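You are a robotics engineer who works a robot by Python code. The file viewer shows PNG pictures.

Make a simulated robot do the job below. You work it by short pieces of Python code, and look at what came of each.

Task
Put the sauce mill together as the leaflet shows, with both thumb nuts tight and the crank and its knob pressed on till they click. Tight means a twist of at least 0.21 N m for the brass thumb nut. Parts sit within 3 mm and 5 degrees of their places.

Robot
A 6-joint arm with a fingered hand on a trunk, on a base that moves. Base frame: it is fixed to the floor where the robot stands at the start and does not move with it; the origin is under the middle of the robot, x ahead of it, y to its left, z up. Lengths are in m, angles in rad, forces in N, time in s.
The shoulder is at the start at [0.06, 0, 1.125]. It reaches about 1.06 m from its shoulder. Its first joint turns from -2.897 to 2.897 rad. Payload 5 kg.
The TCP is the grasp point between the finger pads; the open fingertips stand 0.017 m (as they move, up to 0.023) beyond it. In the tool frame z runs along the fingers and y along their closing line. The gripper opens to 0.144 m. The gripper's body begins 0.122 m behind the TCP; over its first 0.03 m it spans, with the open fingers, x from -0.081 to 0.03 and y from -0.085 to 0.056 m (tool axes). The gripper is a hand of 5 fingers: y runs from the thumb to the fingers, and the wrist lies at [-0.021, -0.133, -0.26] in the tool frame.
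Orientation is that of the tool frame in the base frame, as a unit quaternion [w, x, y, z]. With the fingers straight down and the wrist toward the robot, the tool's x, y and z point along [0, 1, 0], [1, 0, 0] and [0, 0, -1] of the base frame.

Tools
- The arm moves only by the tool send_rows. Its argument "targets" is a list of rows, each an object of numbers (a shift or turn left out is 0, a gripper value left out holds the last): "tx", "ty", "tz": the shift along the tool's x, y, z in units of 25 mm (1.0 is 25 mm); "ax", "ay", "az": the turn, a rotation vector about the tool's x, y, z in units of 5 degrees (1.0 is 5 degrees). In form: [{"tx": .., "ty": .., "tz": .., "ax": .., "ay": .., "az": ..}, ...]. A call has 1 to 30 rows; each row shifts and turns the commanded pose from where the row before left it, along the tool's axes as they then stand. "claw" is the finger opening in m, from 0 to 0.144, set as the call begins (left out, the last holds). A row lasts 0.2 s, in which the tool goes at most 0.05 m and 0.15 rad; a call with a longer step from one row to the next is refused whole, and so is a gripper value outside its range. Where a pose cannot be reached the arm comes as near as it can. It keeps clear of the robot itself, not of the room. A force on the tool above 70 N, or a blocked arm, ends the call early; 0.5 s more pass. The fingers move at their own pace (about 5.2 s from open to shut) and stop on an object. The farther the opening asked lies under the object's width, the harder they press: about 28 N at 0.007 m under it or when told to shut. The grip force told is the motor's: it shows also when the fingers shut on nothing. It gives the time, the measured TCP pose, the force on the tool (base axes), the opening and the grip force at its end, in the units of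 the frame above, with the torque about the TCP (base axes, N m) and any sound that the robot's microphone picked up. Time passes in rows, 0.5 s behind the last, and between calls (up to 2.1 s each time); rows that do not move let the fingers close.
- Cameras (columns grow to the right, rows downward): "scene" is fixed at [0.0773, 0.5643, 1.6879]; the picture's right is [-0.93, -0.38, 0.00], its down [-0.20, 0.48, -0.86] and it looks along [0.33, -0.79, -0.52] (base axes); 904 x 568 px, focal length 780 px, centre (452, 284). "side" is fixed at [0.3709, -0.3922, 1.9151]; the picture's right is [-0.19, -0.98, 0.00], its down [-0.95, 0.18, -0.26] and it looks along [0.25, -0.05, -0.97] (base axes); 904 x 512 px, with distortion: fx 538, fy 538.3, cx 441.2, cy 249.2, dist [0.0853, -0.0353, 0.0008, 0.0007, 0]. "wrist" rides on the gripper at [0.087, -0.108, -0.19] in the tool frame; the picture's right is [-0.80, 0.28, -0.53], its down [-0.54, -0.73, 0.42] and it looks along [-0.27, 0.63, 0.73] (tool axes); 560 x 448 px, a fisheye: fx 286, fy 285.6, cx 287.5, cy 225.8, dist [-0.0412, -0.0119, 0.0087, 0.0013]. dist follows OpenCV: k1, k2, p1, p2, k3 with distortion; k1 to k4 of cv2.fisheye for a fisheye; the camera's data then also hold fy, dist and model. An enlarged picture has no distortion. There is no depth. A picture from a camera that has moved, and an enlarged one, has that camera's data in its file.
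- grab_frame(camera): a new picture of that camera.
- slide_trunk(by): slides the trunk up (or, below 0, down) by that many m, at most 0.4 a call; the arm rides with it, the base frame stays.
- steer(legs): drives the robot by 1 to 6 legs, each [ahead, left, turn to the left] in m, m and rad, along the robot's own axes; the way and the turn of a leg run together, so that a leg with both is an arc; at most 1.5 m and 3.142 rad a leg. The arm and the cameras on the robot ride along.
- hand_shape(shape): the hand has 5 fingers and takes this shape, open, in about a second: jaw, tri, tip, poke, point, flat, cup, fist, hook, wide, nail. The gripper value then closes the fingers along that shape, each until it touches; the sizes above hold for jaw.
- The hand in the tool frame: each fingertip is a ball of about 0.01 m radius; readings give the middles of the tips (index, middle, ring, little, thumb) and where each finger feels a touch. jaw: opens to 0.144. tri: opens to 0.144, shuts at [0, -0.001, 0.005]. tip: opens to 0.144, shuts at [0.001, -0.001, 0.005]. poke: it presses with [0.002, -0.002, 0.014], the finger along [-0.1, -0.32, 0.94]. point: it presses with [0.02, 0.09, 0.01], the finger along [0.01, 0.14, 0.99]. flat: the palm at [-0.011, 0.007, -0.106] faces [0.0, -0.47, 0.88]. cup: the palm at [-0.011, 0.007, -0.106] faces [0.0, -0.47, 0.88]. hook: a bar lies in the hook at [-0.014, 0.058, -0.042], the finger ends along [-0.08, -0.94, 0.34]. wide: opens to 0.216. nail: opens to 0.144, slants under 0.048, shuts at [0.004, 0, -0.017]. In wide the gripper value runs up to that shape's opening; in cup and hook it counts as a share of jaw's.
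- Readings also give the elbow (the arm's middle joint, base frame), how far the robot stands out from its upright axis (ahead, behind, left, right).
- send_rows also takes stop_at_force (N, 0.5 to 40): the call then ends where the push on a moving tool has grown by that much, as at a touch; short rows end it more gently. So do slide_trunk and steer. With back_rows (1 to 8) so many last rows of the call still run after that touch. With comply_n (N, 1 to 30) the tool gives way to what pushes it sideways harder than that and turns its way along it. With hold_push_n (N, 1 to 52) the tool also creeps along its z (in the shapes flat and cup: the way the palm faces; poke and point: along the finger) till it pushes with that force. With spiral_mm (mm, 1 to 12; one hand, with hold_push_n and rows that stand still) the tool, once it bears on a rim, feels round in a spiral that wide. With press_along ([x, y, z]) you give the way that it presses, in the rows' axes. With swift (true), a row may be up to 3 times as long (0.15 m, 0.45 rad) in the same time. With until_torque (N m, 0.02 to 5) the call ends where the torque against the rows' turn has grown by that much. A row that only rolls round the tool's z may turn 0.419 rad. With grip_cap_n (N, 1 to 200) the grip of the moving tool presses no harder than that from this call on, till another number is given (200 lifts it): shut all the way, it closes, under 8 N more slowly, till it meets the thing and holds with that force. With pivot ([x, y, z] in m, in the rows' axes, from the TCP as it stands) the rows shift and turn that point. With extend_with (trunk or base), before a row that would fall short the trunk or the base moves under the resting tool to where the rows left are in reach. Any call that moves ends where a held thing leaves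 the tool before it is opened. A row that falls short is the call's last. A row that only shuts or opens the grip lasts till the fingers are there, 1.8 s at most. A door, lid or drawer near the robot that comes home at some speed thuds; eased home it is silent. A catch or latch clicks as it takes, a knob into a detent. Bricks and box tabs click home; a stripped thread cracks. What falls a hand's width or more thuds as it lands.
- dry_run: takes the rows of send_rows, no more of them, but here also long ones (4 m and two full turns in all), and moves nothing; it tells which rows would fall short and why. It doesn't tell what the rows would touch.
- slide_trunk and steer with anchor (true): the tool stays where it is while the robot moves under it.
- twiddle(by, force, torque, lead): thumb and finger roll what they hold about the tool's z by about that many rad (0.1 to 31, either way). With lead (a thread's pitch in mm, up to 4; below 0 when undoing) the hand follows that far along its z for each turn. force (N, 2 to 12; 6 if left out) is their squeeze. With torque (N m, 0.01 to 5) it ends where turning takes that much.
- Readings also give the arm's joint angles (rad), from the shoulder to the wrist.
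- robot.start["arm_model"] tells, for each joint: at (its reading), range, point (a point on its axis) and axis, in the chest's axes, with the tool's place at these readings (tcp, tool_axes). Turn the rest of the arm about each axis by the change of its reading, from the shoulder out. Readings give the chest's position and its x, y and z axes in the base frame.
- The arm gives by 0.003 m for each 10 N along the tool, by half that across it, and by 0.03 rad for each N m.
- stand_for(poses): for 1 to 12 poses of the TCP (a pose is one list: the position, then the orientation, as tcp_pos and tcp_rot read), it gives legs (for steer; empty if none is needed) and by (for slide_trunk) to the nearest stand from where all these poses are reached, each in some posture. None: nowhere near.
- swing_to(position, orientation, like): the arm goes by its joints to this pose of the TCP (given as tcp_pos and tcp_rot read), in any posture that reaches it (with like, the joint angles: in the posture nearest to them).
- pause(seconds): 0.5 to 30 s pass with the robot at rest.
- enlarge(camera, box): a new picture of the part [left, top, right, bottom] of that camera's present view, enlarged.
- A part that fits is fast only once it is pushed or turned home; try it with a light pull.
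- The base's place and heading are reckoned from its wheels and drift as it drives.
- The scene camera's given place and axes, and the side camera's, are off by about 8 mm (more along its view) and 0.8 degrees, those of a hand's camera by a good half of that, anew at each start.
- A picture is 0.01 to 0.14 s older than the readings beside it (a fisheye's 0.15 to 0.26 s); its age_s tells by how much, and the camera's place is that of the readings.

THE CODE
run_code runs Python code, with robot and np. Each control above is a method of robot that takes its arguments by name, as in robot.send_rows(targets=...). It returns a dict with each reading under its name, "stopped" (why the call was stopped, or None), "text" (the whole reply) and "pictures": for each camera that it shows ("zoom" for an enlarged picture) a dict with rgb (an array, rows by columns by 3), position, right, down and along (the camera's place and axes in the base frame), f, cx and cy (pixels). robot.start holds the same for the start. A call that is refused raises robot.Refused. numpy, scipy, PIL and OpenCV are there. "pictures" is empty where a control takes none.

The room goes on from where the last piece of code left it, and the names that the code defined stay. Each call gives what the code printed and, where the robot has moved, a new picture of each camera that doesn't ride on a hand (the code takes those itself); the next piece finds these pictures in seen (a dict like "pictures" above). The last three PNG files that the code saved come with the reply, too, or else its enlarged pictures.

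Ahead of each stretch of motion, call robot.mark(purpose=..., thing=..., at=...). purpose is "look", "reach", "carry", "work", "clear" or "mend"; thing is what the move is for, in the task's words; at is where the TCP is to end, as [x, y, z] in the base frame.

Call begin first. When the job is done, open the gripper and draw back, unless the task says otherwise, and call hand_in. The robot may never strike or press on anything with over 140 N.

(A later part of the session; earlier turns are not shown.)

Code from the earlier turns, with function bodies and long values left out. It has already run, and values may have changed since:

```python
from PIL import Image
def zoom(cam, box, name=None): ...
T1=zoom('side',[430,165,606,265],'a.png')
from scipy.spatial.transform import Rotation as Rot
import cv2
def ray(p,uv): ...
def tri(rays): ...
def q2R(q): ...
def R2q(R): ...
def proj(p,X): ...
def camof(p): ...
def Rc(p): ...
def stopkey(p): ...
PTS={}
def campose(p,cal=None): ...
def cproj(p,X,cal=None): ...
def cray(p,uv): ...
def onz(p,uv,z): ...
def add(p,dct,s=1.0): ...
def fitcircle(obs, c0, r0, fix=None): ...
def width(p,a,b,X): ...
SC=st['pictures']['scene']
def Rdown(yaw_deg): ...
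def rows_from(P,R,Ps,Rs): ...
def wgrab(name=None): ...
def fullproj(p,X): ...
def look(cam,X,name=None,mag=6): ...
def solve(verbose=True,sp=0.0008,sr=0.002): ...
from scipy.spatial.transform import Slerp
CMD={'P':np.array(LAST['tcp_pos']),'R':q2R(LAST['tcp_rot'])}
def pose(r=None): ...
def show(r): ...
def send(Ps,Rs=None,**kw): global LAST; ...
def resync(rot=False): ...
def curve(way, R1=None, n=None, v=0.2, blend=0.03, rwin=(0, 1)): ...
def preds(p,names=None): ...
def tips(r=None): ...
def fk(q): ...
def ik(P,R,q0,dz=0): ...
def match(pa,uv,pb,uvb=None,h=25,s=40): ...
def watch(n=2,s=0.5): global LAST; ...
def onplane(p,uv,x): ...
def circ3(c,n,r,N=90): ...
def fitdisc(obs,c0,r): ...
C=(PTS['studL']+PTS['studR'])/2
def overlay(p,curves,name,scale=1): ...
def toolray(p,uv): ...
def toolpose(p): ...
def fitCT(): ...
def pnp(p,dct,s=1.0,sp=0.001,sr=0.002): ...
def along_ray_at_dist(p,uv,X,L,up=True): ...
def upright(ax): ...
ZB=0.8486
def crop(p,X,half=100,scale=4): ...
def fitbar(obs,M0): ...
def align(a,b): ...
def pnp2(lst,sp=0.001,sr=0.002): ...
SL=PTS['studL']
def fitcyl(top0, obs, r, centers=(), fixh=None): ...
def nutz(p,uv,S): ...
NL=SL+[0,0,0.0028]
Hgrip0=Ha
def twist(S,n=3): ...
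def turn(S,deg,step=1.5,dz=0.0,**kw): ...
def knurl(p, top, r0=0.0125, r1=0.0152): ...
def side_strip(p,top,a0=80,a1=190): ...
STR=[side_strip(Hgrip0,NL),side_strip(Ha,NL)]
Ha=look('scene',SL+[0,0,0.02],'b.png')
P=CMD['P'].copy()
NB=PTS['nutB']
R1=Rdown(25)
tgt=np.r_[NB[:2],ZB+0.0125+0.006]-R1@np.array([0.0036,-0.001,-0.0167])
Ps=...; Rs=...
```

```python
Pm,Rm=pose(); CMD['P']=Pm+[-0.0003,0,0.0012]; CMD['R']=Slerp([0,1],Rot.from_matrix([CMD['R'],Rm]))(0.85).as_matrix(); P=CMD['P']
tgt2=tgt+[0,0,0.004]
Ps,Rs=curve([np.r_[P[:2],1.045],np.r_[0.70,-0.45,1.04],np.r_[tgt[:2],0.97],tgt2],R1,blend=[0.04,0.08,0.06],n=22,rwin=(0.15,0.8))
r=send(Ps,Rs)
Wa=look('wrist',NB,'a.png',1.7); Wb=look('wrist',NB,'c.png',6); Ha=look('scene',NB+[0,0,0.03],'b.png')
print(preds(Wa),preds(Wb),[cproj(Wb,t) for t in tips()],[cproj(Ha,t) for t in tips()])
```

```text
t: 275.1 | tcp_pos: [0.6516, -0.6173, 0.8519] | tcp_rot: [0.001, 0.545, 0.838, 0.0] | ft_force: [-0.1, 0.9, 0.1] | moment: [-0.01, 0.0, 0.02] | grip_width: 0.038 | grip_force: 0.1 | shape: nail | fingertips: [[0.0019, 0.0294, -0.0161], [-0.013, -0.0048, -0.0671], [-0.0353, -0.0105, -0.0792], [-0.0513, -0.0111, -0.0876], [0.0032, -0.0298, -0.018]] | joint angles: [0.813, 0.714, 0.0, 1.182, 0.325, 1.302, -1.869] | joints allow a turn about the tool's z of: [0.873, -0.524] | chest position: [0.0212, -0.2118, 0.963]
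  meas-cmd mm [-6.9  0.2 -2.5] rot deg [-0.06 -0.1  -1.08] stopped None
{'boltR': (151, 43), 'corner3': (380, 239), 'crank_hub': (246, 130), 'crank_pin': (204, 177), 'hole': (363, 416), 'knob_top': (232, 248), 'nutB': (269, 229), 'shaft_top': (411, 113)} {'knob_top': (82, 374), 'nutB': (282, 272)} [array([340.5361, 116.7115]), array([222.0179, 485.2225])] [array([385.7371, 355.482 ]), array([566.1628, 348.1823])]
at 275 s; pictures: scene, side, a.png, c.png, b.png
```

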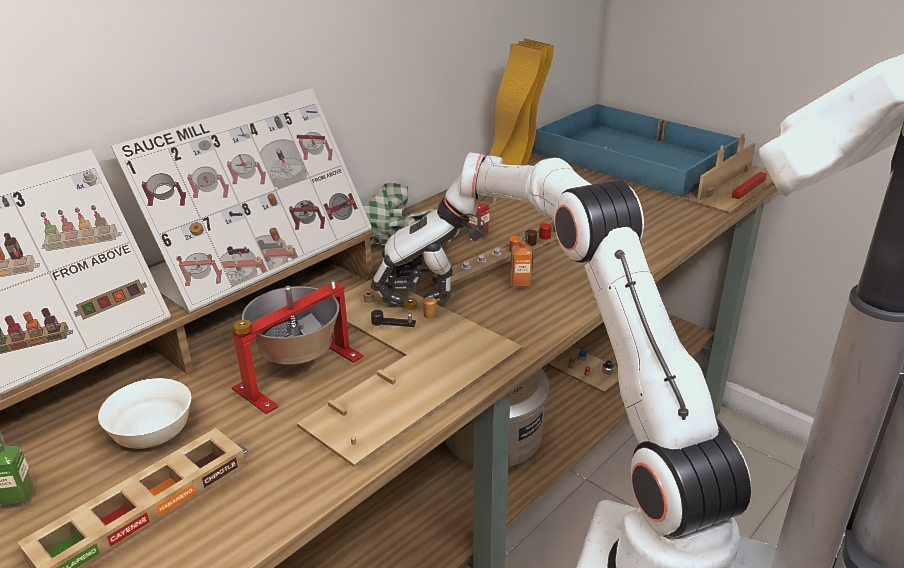

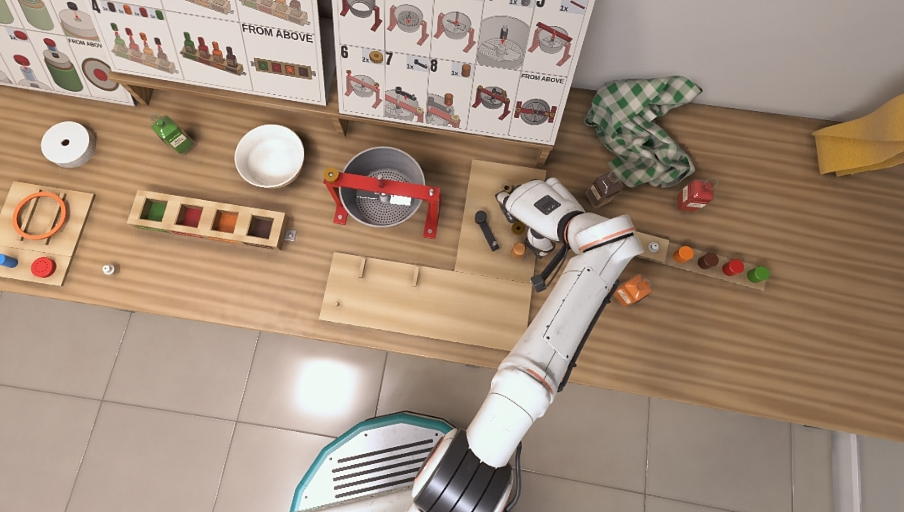

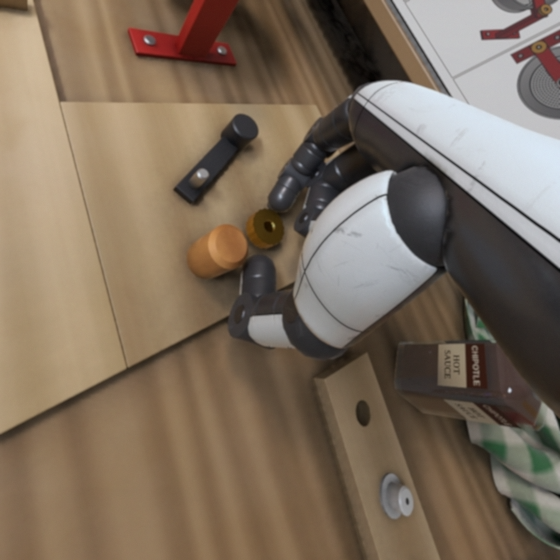

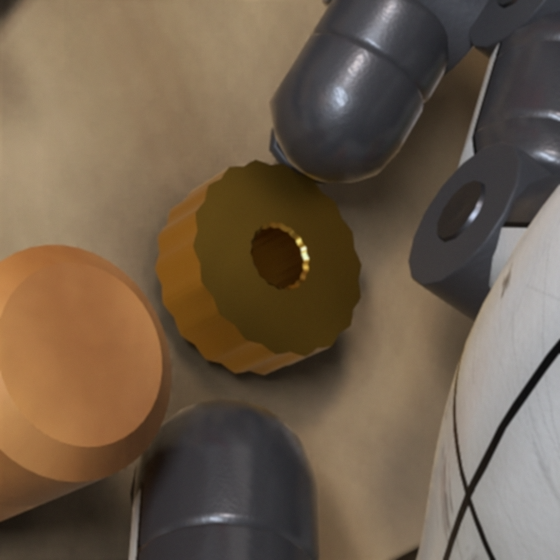

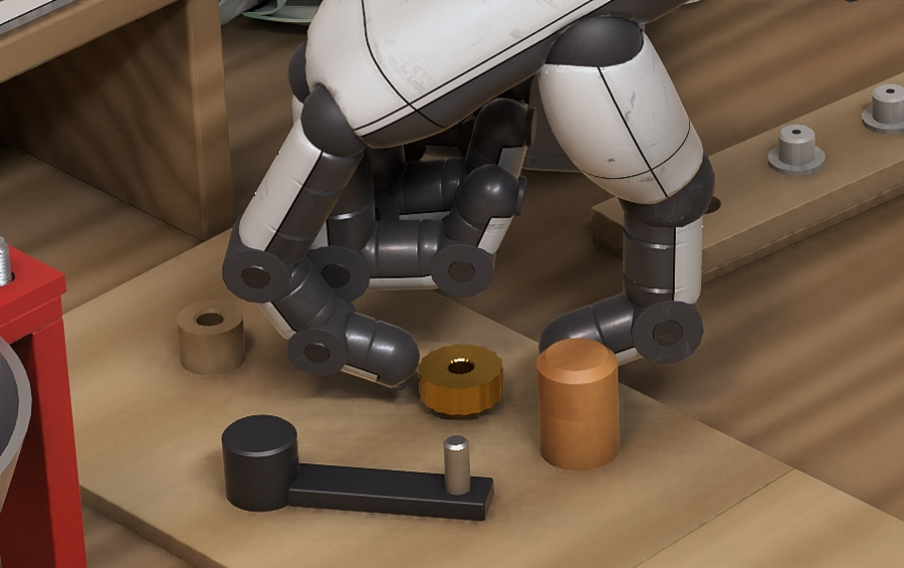

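```python
ob={'boltR':(149.5,40),'crank_hub':(244.5,127),'crank_pin':(202,174.5),'hole':(363,412.5),'nutB':(268.5,226)}
add(Wa,ob)
Pt,Rt=pnp2([(Wa,ob),(Wb,{'nutB':(280.5,256.5)})])
b=Rt.T@(NB-Pt); dv=Rot.from_matrix(Rt@CMD['R'].T).as_rotvec(); print(b,Pt-CMD['P'],np.degrees(dv))
CMD['R']=Rot.from_rotvec(np.radians([-0.03,-0.1,-1.0])).as_matrix()@CMD['R']; CMD['P']=Pt.copy()
KT,e=tri([cray(Wb,(79,360)),cray(Ha,(577.5,354)),cray(T1,(464,425))]); print('knob top',KT,e)
tgt=CMD['P']+CMD['R']@[b[0]-0.0036,b[1]+0.0014,0]; tgt[2]=0.8436; P=CMD['P']
r=send([np.r_[(P*0.5+tgt*0.5)[:2],P[2]-0.001],np.r_[tgt[:2],P[2]-0.004],tgt+[0,0,0.002],tgt],claw=0.034)
r=send([tgt]*4,claw=0.0,grip_cap_n=6)
watch(1)
Wb=look('wrist',NB,'c.png',6); Ha=look('scene',NB+[0,0,0.03],'b.png')
```

```text
pnp [-0.0005 -0.0015 -0.0008 -0.0006  0.0008 -0.0021] err [ 0.7  0.2  1.2 -0.3  1.  -0.4  0.2  0.1  0.4  0.2 -0.6  0.3]
[ 0.0017  0.0066 -0.0109] [-0.0078 -0.0014 -0.0028] [-0.1006 -0.1891 -1.0537]
knob top [ 0.6086 -0.6033  0.8842] [np.float64(0.00034514265494068724), np.float64(0.00015588161040240486), np.float64(0.00032932256250528546)]
t: 276.2 | tcp_pos: [0.6597, -0.6173, 0.8451] | tcp_rot: [0.001, 0.545, 0.838, 0.0] | ft_force: [-0.9, -0.6, 0.1] | moment: [-0.01, 0.02, 0.0] | grip_width: 0.0335 | grip_force: 0.1 | shape: nail | fingertips: [[0.0034, 0.0267, -0.0161], [-0.0118, -0.0052, -0.0672], [-0.0353, -0.0105, -0.0792], [-0.0528, -0.0117, -0.0873], [0.003, -0.0287, -0.0176]] | joint angles: [0.803, 0.738, 0.0, 1.159, 0.328, 1.292, -1.859] | joints allow a turn about the tool's z of: [0.873, -0.524] | chest position: [0.0213, -0.2118, 0.963]
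  meas-cmd mm [0.9 0.1 1.5] rot deg [-0.03  0.   -0.08] stopped None
t: 278.1 | tcp_pos: [0.6597, -0.6173, 0.8453] | tcp_rot: [0.001, 0.545, 0.838, 0.0] | ft_force: [0.9, 0.9, 0.3] | mean force: [-0.17, -0.14, 0.21] | moment: [0.0, 0.02, -0.01] | grip_width: 0.0221 | grip_force: 6.1 | shape: nail | fingertips: [[0.004, 0.0211, -0.0159], [-0.0125, -0.0046, -0.0824], [-0.0363, -0.0071, -0.0922], [-0.0518, -0.0075, -0.0992], [0.0022, -0.0239, -0.0173]] | touch: [[0.0033, 0.0124, -0.0164], -, -, -, [0.0052, -0.0153, -0.0182]] | joint angles: [0.803, 0.738, 0.0, 1.161, 0.328, 1.292, -1.859] | joints allow a turn about the tool's z of: [0.873, -0.524] | chest position: [0.0213, -0.2118, 0.963]
  meas-cmd mm [0.9 0.1 1.7] rot deg [-0.03  0.   -0.08] stopped None
278.6 [0.6597, -0.6173, 0.8453] w 0.0221 gf 5.3 [0.004, 0.0211, -0.0159] [0.0022, -0.0239, -0.0173] mid [-0.0121, -0.0041, -0.0838] touch [[0.0028, 0.0134, -0.0158], None, None, None, [0.0051, -0.0148, -0.0178]] F [0.54, 0.1, 0.71] [-0.03, -0.04, 0.0]
at 279 s; pictures: scene, side, c.png, b.png
```

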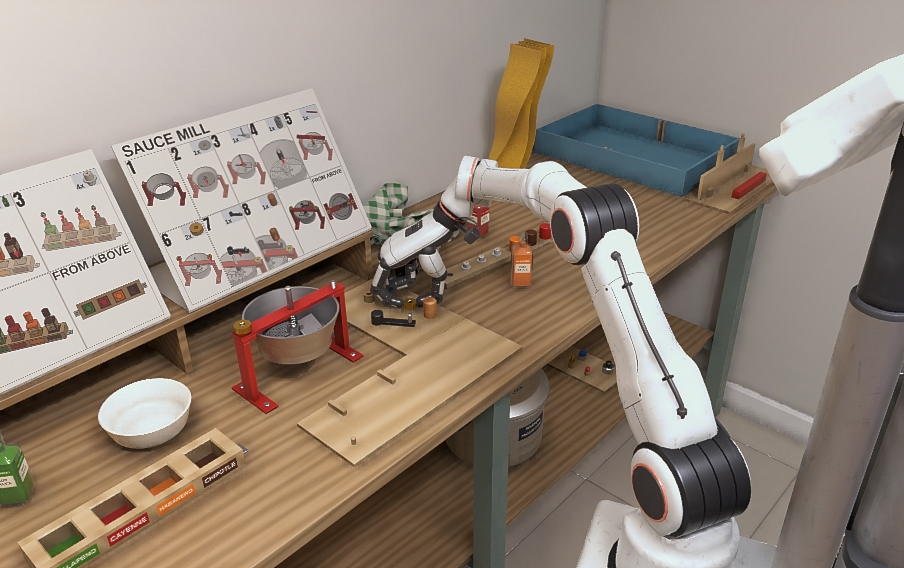

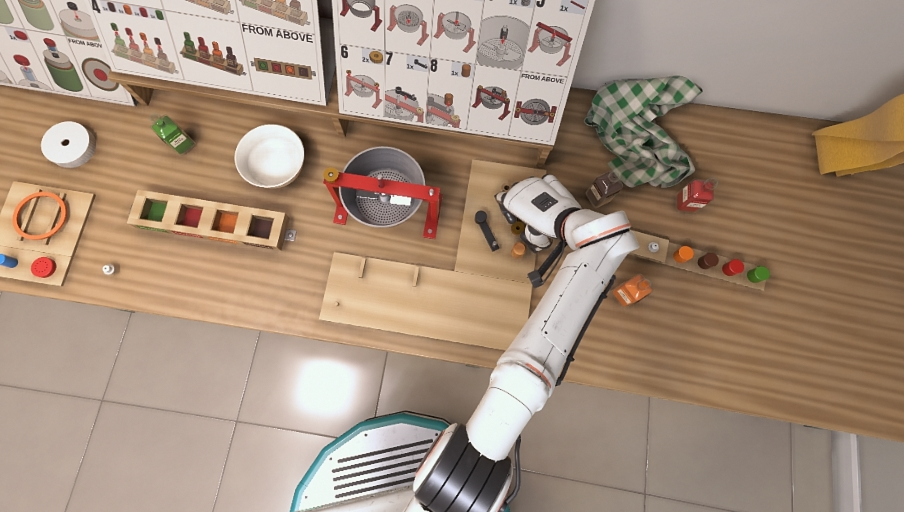

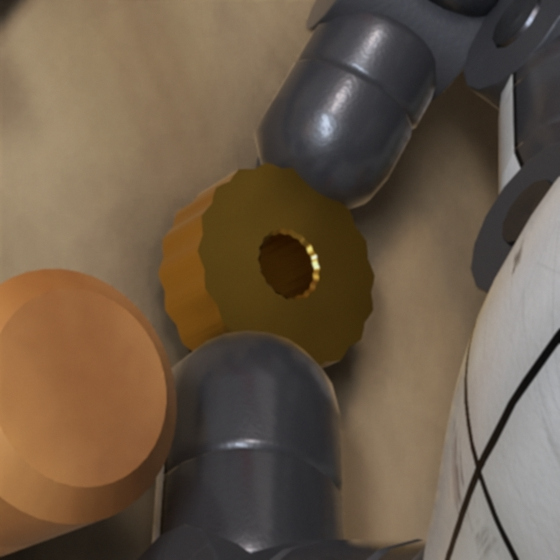

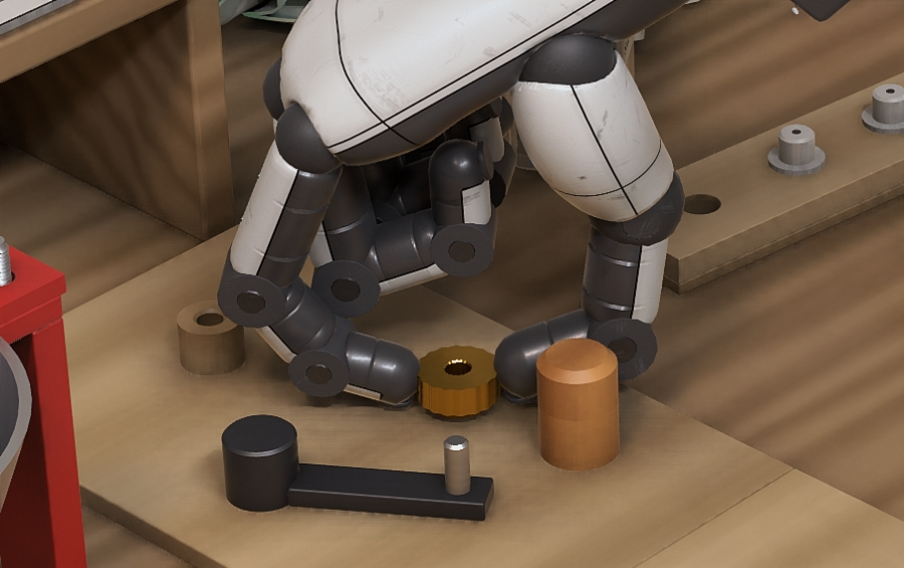

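```python
nt=np.array([0.0036,-0.0012,-0.019])
SR=PTS['studR']; R1=Rdown(-18); P=CMD['P']
tgt=SR+[0,0,0.014+0.007]-R1@nt
robot.mark(purpose='carry',thing='second thumb nut',at=list(map(float,tgt-[0,0,0.013])))
Ps,Rs=curve([np.r_[P[:2],0.92],np.r_[P[:2]*0.7+tgt[:2]*0.3,1.02],np.r_[tgt[:2],1.02],tgt],R1,blend=[0.03,0.05,0.025],n=20,rwin=(0.2,0.85))
r=send(Ps,Rs)
Wa=look('wrist',SR,'a.png',1.6); Wb=look('wrist',SR+[0,0,0.008],'c.png',6); Ha=look('scene',SR+[0,0,0.02],'b.png')
print(preds(Wa),preds(Wb),cproj(Wa,NL),cproj(Wa,KT))
```

```text
t: 283.1 | tcp_pos: [0.7259, -0.4497, 0.9906] | tcp_rot: [0.003, 0.808, 0.589, 0.0] | ft_force: [0.2, 0.3, -1.2] | moment: [-0.04, 0.01, 0.02] | grip_width: 0.0218 | grip_force: 5.5 | shape: nail | fingertips: [[0.0037, 0.021, -0.0147], [-0.0121, -0.0041, -0.0838], [-0.0352, -0.0071, -0.0925], [-0.0518, -0.0075, -0.0992], [0.0022, -0.0239, -0.0173]] | touch: [[0.0022, 0.0129, -0.0161], -, -, -, [0.0059, -0.0148, -0.0182]] | joint angles: [0.407, 0.305, 0.0, 1.456, -0.145, 0.852, -0.358] | joints allow a turn about the tool's z of: [1.745, -1.396] | chest position: [0.0208, -0.2102, 0.9648]
  meas-cmd mm [2.7 1.2 0.4] rot deg [-0.28 -0.2   0.18] stopped None
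{'barM': (31, 430), 'barR': (150, 468), 'boltL': (50, 200), 'boltR': (216, 291), 'corner3': (372, 254), 'crank_hub': (304, 294), 'crank_pin': (315, 351), 'disc': (281, 502), 'hole': (409, 353), 'knob_top': (351, 374), 'nutB': (344, 329), 'shaft_top': (386, 247), 'spring': (138, 396), 'studL': (72, 87), 'studR': (289, 232), 'hub': (175, 198), 'shaft': (202, 150)} {'studR': (251, 287)} [71.277 84.495] [351.5857 374.3954]
at 283 s; pictures: scene, side, a.png, c.png, b.png
```

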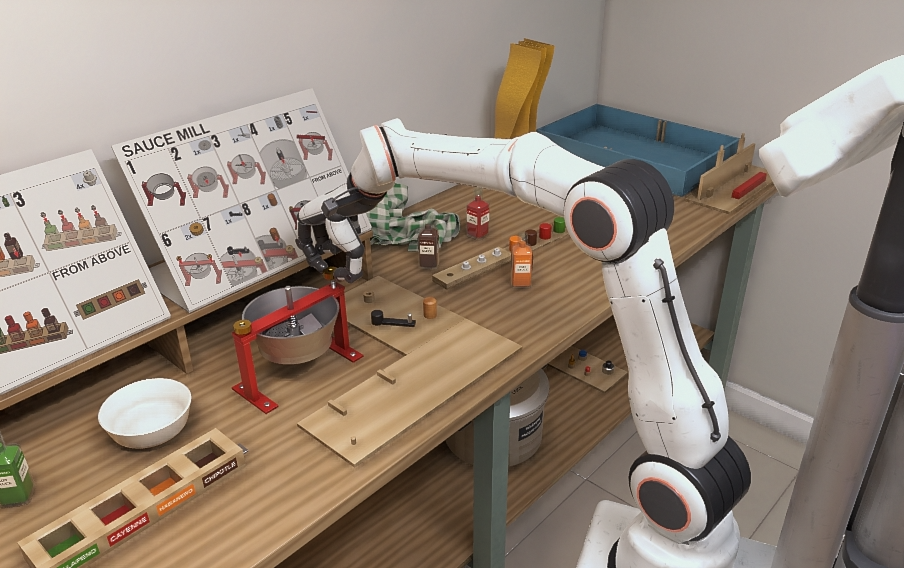

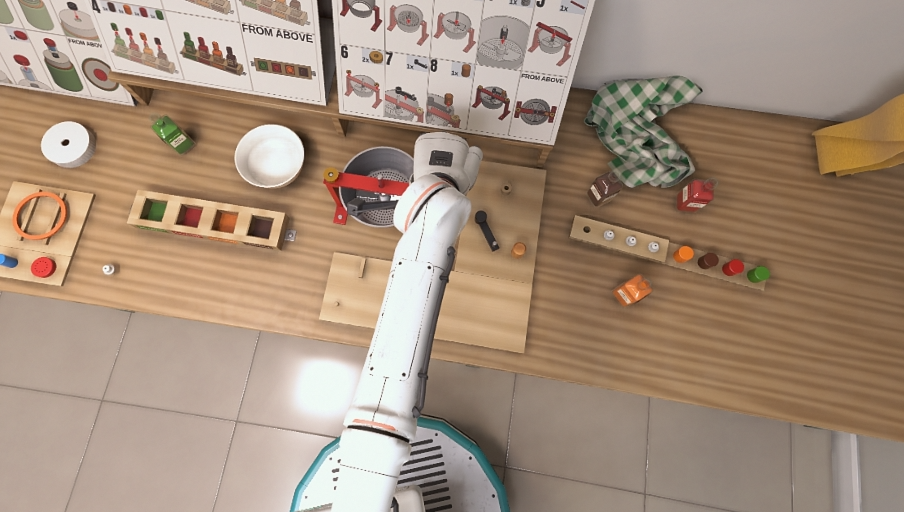

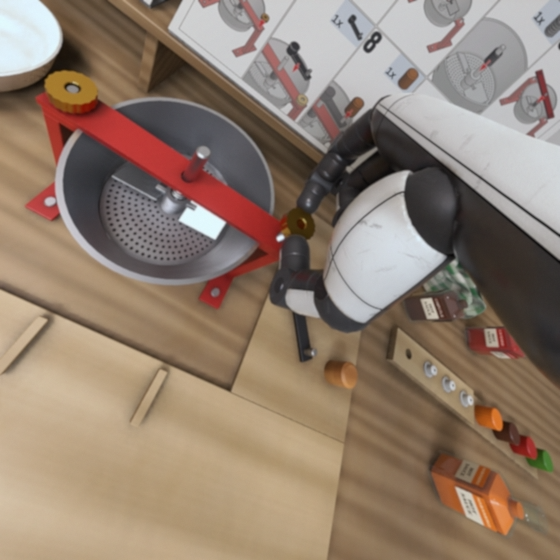

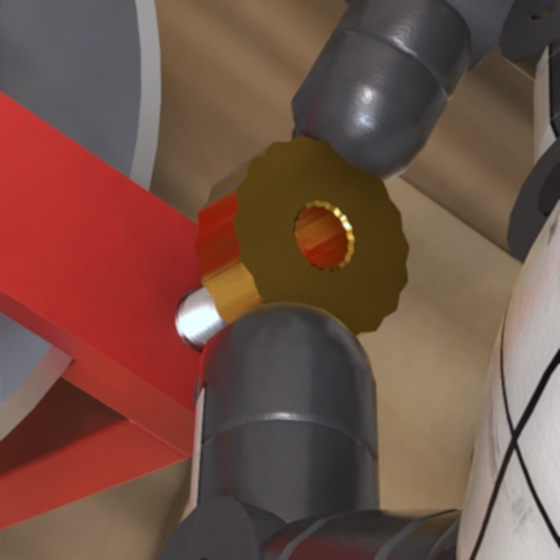

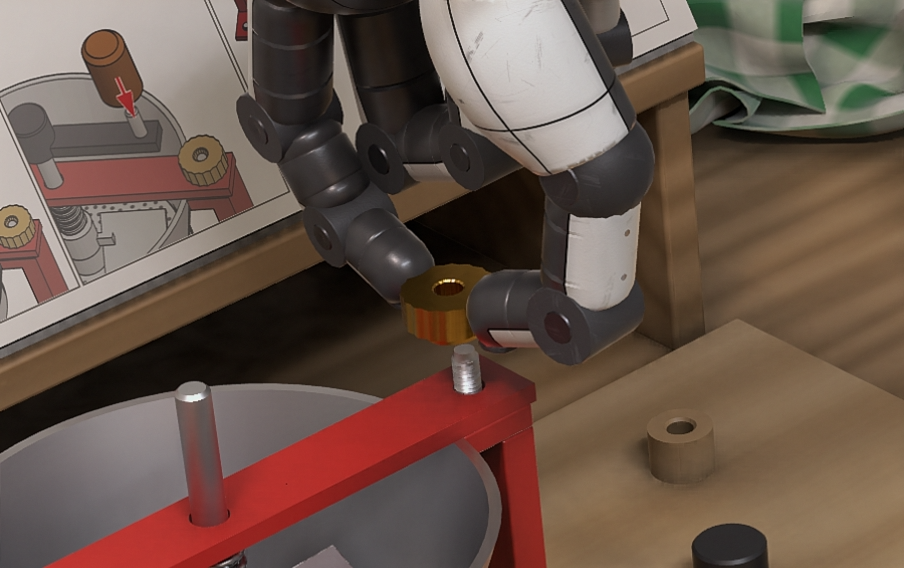

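```python
Pt,Rt=pnp2([(Wa,{'boltL':(50,201.5),'boltR':(215.5,292.5),'crank_pin':(313,352.5),'hole':(409,354),tuple(NL):(73,88)}),(Wb,{tuple(SR-[0,0,0.0115]):(201,320)})])
top,e=tri([cray(Wb,(324.5,235.5)),cray(Ha,(449,287))]); print(top,e,Rt.T@(top-Pt),Pt-CMD['P'])
top2,ax,h=fitcyl(top,[(Wb,0,[(235,220),(302,137),(409,250),(358,335),(268,303),(378,178)]),(Wb,1,[(195,245),(217,180),(219,314)]),(Ha,0,[(401,294),(455,264),(442,312)]),(Ha,1,[(405,322),(447,345)])],0.0141,[(Wb,(324.5,235.5)),(Ha,(449,287))])
bot=(top+top2)/2-ax*0.012; print('tool axis',Rt.T@ax,SR-bot,np.degrees(Rot.from_matrix(Rt@CMD['R'].T).as_rotvec()))
```

```text
pnp [ 0.0006  0.      0.0023 -0.0003 -0.0013  0.0018] err [ 0.   0.4 -0.5 -0.2  0.7  0.2 -1.2  0.2 -1.6 -0.1  0.6 -0.3]
[ 0.7265 -0.4475  1.0086] [np.float64(7.621474719413791e-05), np.float64(7.62147471941193e-05)] [ 0.0028  0.0003 -0.0146] [0.0022 0.0008 0.0038]
cyl [ 0.7268 -0.4479  1.0081] tilt [1.2846 0.337 ] h 0.010835086140762444 res [ 0.   0.1 -0.  -0.3  0.2 -0.1 -0.1  0.3 -0.2 -0.4 -0.  -0.  -0.2  0.1  0.1  0.  -0.1  0.2]
tool axis [ 0.0088  0.0279 -0.9996] [-0.0032  0.0006 -0.0082] [-0.3453 -0.3879  0.2601]
at 283 s; pictures: none, as the robot has not moved
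```

```python
CMD['P']=(top+top2)/2-CMD['R']@nt; CMD['R']=Rot.from_rotvec(np.radians([-0.15,-0.15,0.1])).as_matrix()@CMD['R']
P0_=CMD['P'].copy(); P=CMD['P']+[-0.0031,0.0006,0]
r=send([P0_*0.5+P*0.5-[0,0,0.0008]]+[P-[0,0,z] for z in (0.002,0.004,0.0055,0.007,0.0085,0.010,0.0115,0.013,0.0145)],stop_at_force=2.5)
Wb=look('wrist',SR+[0,0,0.008],'c.png',6); Ha=look('scene',SR+[0,0,0.02],'b.png')
for z in (0.012,0.010,0.008): print(z,cproj(Ha,SR+[0,0,z]))
```

```text
t: 285.2 | tcp_pos: [0.7206, -0.449, 0.984] | tcp_rot: [0.003, 0.808, 0.589, 0.0] | ft_force: [0.0, -0.4, 1.0] | moment: [0.01, -0.01, -0.02] | grip_width: 0.0218 | grip_force: 5.8 | shape: nail | fingertips: [[0.0032, 0.0203, -0.0158], [-0.0121, -0.0041, -0.0838], [-0.0352, -0.0071, -0.0925], [-0.0518, -0.0075, -0.0992], [0.0022, -0.0239, -0.0173]] | touch: [[0.0023, 0.0135, -0.016], -, -, -, [0.0046, -0.0157, -0.0182]] | joint angles: [0.408, 0.293, 0.0, 1.489, -0.133, 0.826, -0.356] | joints allow a turn about the tool's z of: [1.745, -1.396] | chest position: [0.0207, -0.2102, 0.9648] | stopped in row 8: the force on the tool changed by as much as was asked; the commanded pose now lies on the row's line, as far along as the tool got
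  meas-cmd mm [-3.   1.9  9.2] rot deg [-0.13 -0.05  0.08] stopped stopped in row 8: the force on the tool changed by as much as was asked; the commanded pose now lies on the row's line, as far along as the tool got
0.012 [460.6936 314.7704]
0.01 [461.3079 320.7201]
0.008 [461.9213 326.6609]
at 285 s; pictures: scene, side, c.png, b.png
```

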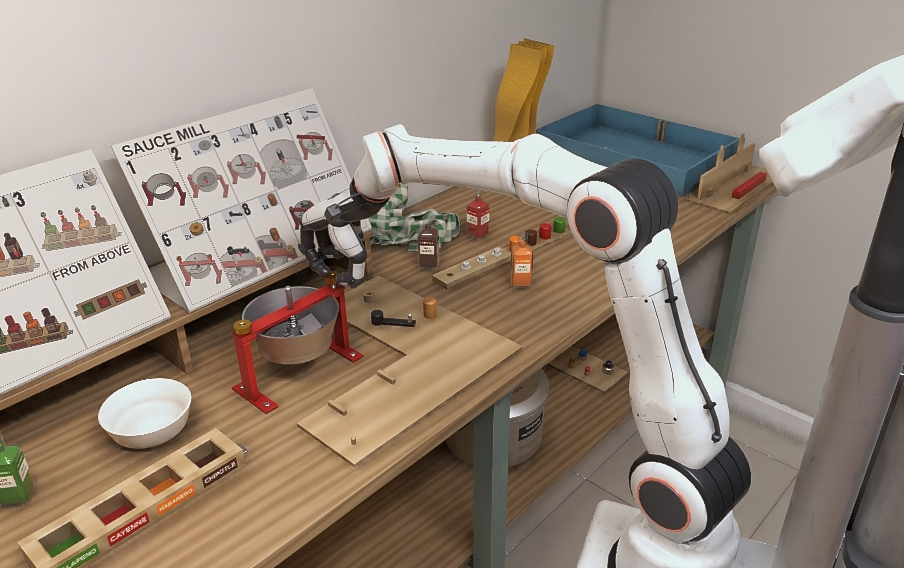

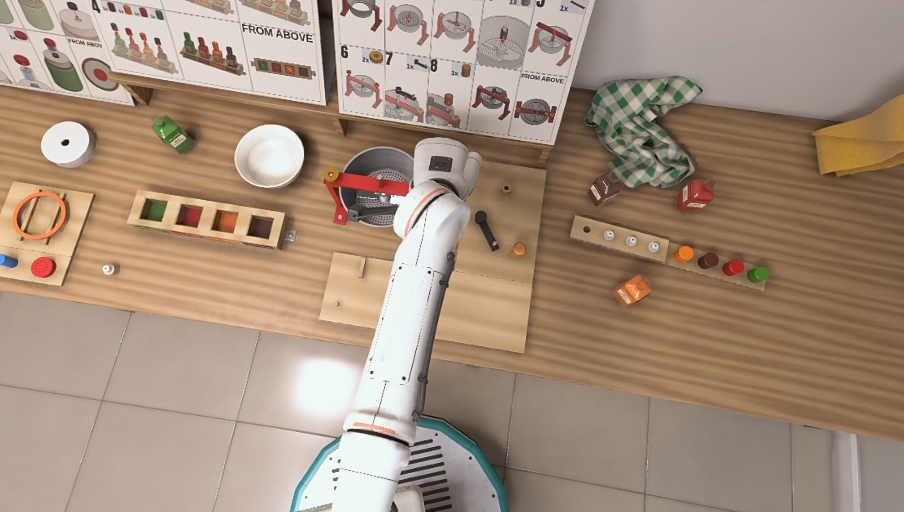

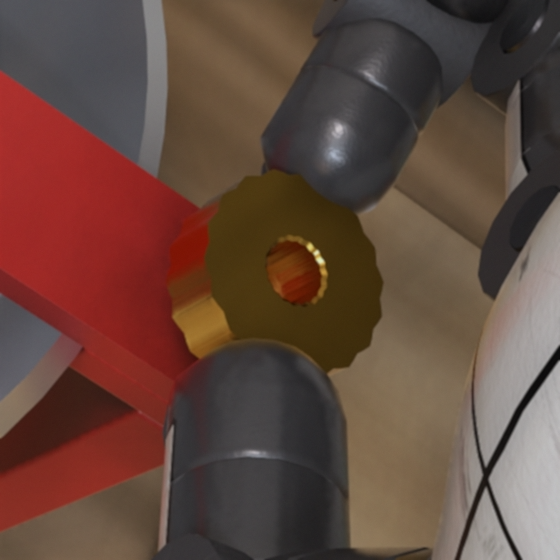

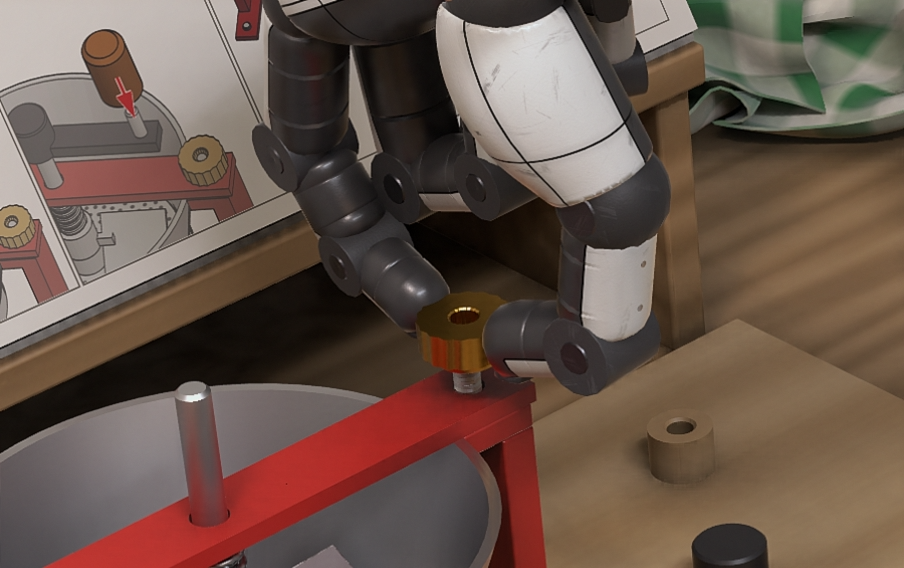

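```python
Wa2=look('wrist',SR,'a.png',1.6)
ob={}
for n,uv in {'boltL':(50,201.5),'boltR':(215.5,292.5),'crank_pin':(313,352.5),'hole':(409,354),tuple(NL):(73,88)}.items():
    X=PTS[n] if isinstance(n,str) else np.array(n)
    m,sc=match(Wa,uv,Wa2,uvb=cproj(Wa2,X),h=8,s=10); ob[n]=m; print(m,sc)
Wc=look('wrist',SR*0.6+C*0.4,'b.png',3)
Pt2,Rt2=pnp2([(Wa2,ob)])
top,e=tri([cray(Wb,(297,271)),cray(Ha,(464.5,315.5))]); print(top,e,Rt2.T@(top-Pt2),SR-top)
overlay(Wc,[circ3(np.r_[C[:2],0.9705],[0,0,1],0.0807,200),circ3(np.r_[C[:2],0.9705],[0,0,1],0.077,200),circ3(SR+[0,0,0.0115],[0,0,1],0.0141,40),circ3(PTS['boltR'],[0,0,1],0.004,12)],'b.png',1.8)
```

```text
[ 40.1984 196.3762] 0.83310556
[207.1822 289.3208] 0.9849194
[305.7046 350.2933] 0.9863786
[401.2017 352.6618] 0.9884581
[65.7727 77.589 ] 0.948235
pnp [-0.0002  0.0008 -0.0001  0.0002 -0.0003  0.0013] err [ 1.   0.3 -0.  -0.2  1.  -0.2 -1.   0.1 -1.3 -0. ]
[ 0.7208 -0.4449  1.0016] [np.float64(0.00023391544004400767), np.float64(0.00023391544004423153)] [ 0.0031 -0.0006 -0.0163] [ 0.0024 -0.0022 -0.0135]
at 285 s; pictures: a.png, b.png
```

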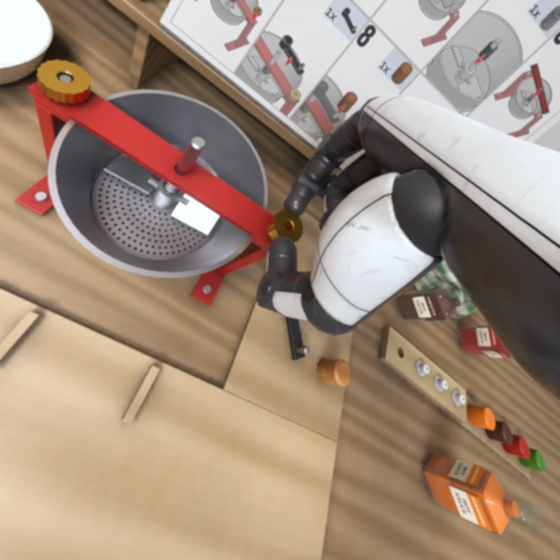

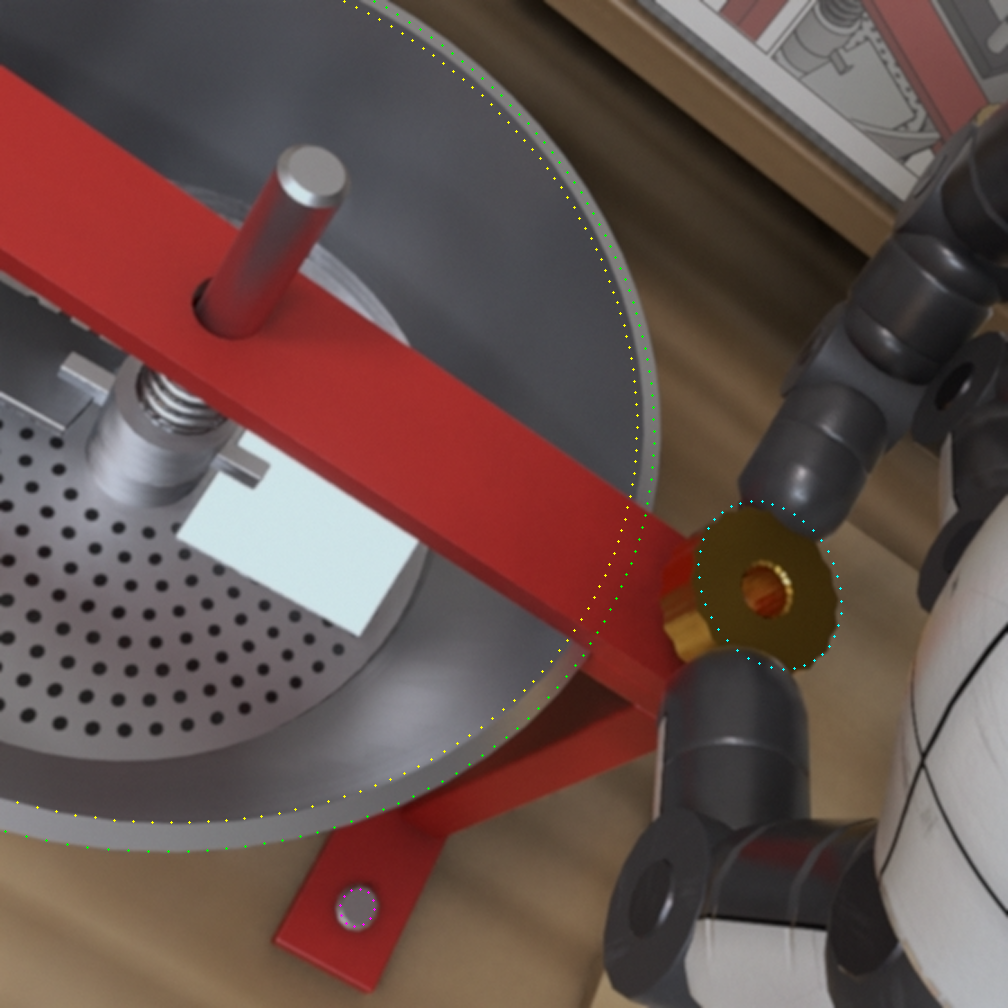

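```python
CMD['P']=top-CMD['R']@nt; P=CMD['P'].copy(); d=np.array([0.0020,-0.0018,0])
r=send([P+d*0.3+[0,0,0.001],P+d*0.8+[0,0,0.001],P+d]+[P+d-[0,0,z] for z in (0.0015,0.003,0.0045,0.006,0.0075,0.0085)],stop_at_force=2.5)
Wb=look('wrist',SR+[0,0,0.008],'c.png',6); Ha=look('scene',SR+[0,0,0.02],'b.png')
```

```text
t: 287.1 | tcp_pos: [0.7229, -0.4521, 0.9802] | tcp_rot: [0.003, 0.808, 0.589, 0.0] | ft_force: [0.3, -0.6, 0.3] | moment: [-0.01, 0.01, -0.01] | grip_width: 0.0218 | grip_force: 5.7 | shape: nail | fingertips: [[0.0041, 0.0212, -0.0147], [-0.0121, -0.0041, -0.0838], [-0.0352, -0.0071, -0.0925], [-0.0518, -0.0075, -0.0992], [0.0022, -0.0239, -0.0173]] | touch: [[0.0029, 0.0128, -0.0155], -, -, -, [0.0041, -0.0147, -0.0176]] | joint angles: [0.41, 0.304, 0.0, 1.48, -0.131, 0.824, -0.358] | joints allow a turn about the tool's z of: [1.745, -1.396] | chest position: [0.0209, -0.2102, 0.9648] | stopped in row 7: the force on the tool changed by as much as was asked; the commanded pose now lies on the row's line, as far along as the tool got
  meas-cmd mm [ 0.1 -1.6  6. ] rot deg [-0.13 -0.05  0.08] stopped stopped in row 7: the force on the tool changed by as much as was asked; the commanded pose now lies on the row's line, as far along as the tool got
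at 287 s; pictures: scene, side, c.png, b.png
```

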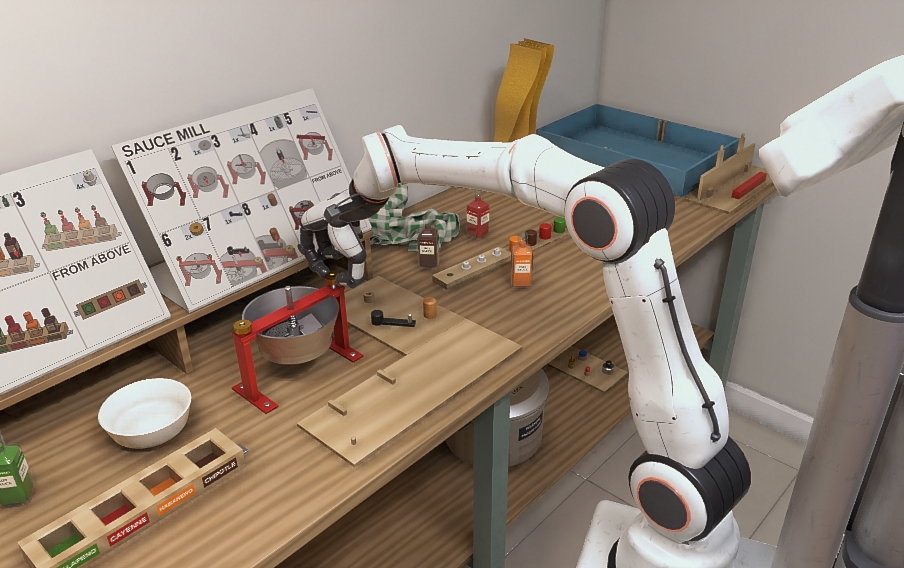

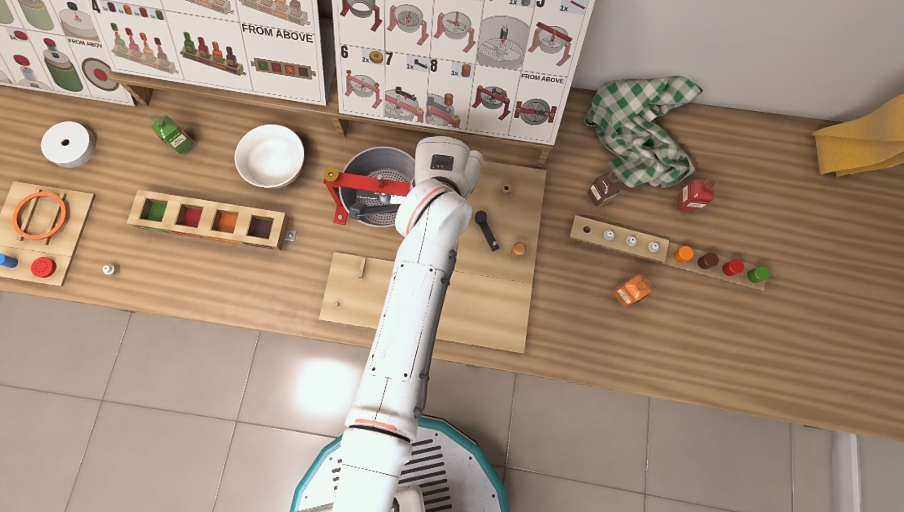

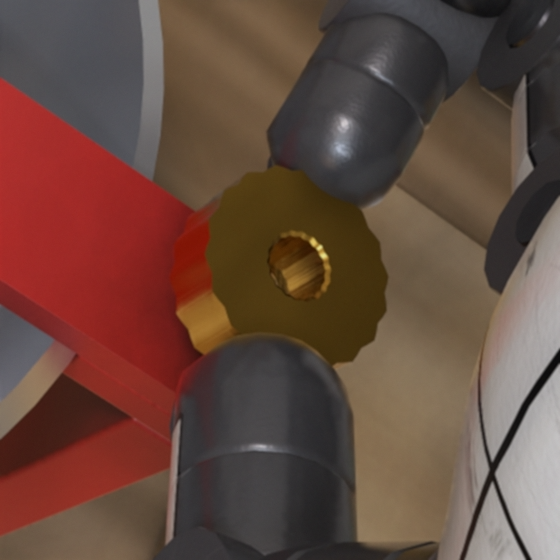

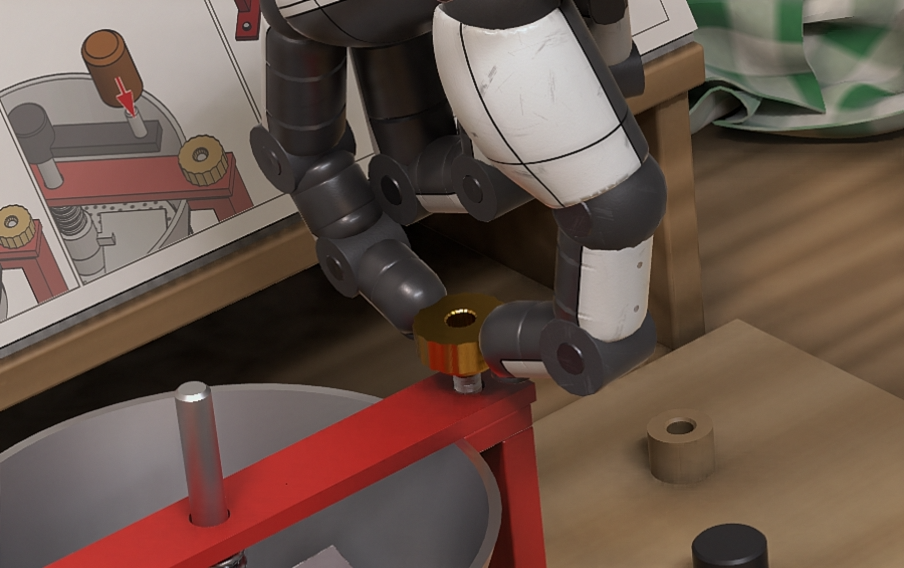

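```python
REF=(Wa,{'boltL':(50,201.5),'boltR':(215.5,292.5),'crank_pin':(313,352.5),'hole':(409,354),tuple(NL):(73,88)})
def autopnp(X,mag=1.6,ref=None):
    ref=ref or REF; W=look('wrist',X,None,mag); ob={}
    for n,uv in ref[1].items():
        Y=PTS[n] if isinstance(n,str) else np.array(n)
        m,sc=match(ref[0],uv,W,uvb=cproj(W,Y),h=8,s=10)
        if sc>0.8: ob[n]=m
    return pnp2([(W,ob)])
Pt2,Rt2=autopnp(SR)
top,e=tri([cray(Wb,(299.5,265.5)),cray(Ha,(461,318))]); print(top,e,Rt2.T@(top-Pt2),SR-top,Pt2)
top2,ax,h=fitcyl(top,[(Wb,0,[(208,250),(277,166),(387,275),(338,365),(242,335),(355,205)]),(Wb,1,[(172,275),(193,211),(196,348)]),(Ha,0,[(413,324),(467,292),(452,344)]),(Ha,1,[(417,353),(459,376.5)])],0.0141,[(Wb,(299.5,265.5)),(Ha,(461,318))])
Image.fromarray(crop(Ha,top,80,5)['rgb']).save('a.png')
```

```text
pnp [ 0.0005  0.0005 -0.      0.0004 -0.0009  0.0011] err [ 0.6  0.2  0.1 -0.6  0.9 -0.  -1.2 -0.  -0.8 -0.1]
[ 0.7238 -0.4476  0.9987] [np.float64(0.00020109998841214027), np.float64(0.00020109998841218567)] [ 0.003  -0.0002 -0.0152] [-0.0006  0.0005 -0.0105] [ 0.7231 -0.4507  0.9835]
cyl [ 0.724  -0.448   0.9983] tilt [0.7898 2.6793] h 0.010815744873224117 res [ 0.   0.1 -0.1 -0.4  0.1 -0.1 -0.3  0.3 -0.2 -0.5  0.1 -0.2 -0.2  0.2  0.2  0.1 -0.2  0.1]
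at 287 s; pictures: a.png
```

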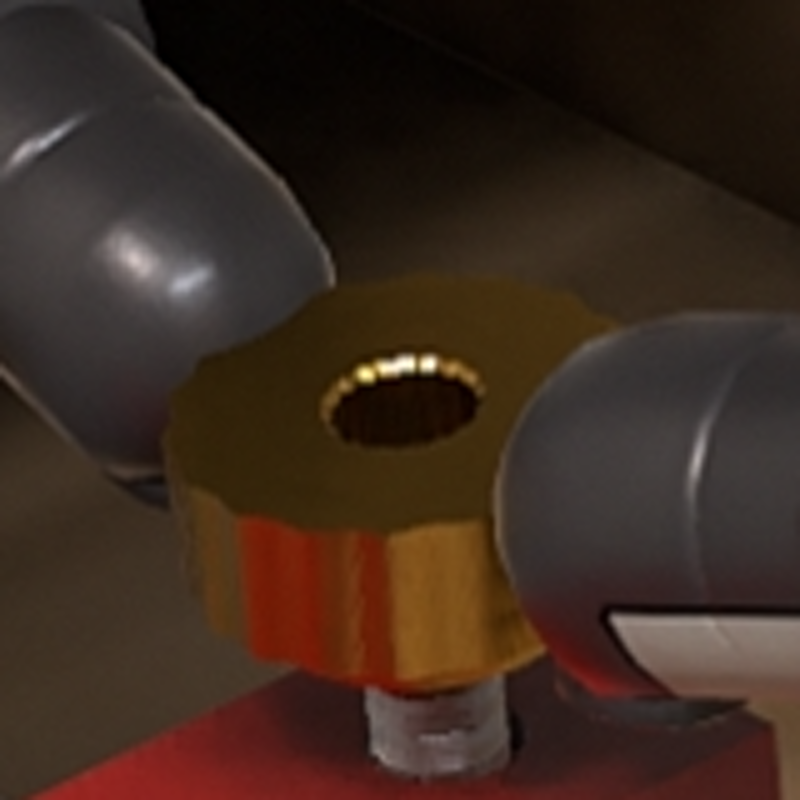

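```python
CMD['P']=top-CMD['R']@nt; P=CMD['P'].copy(); d=np.array([-0.0005,0.0005,0])
robot.mark(purpose='work',thing='second thumb nut',at=[0.7232,-0.4509,0.972])
HN=Ha
r=send([P+d*0.5]+[P+d]*4,hold_push_n=3.5)
Wb=look('wrist',SR+[0,0,0.008],'c.png',6); Ha=look('scene',SR+[0,0,0.02],'b.png')
m,sc=match(HN,(461,318),Ha,h=18); print(m,sc,nutz(Ha,m,SR))
```

```text
t: 288.4 | tcp_pos: [0.7225, -0.4509, 0.976] | tcp_rot: [0.004, 0.809, 0.588, 0.001] | ft_force: [2.5, -2.7, 1.9] | mean force: [1.75, -2.25, 0.32] | moment: [0.04, 0.03, -0.01] | grip_width: 0.0219 | grip_force: 5.7 | shape: nail | fingertips: [[0.0041, 0.0212, -0.0147], [-0.0121, -0.0041, -0.0838], [-0.0352, -0.0071, -0.0925], [-0.0518, -0.0075, -0.0992], [0.0025, -0.023, -0.0182]] | touch: [[0.0038, 0.0141, -0.0147], -, -, -, [0.0042, -0.0135, -0.0178]] | joint angles: [0.41, 0.304, 0.0, 1.492, -0.126, 0.808, -0.354] | joints allow a turn about the tool's z of: [1.745, -1.396] | chest position: [0.0208, -0.2104, 0.9649]
  meas-cmd mm [-0.8  0.1 -3.7] rot deg [-0.15 -0.21 -0.08] stopped None
[462.127  328.5486] 0.869748 (np.float64(0.007363502780435183), np.float64(3.096771344877735e-06))
at 288 s; pictures: scene, side, c.png, b.png
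```

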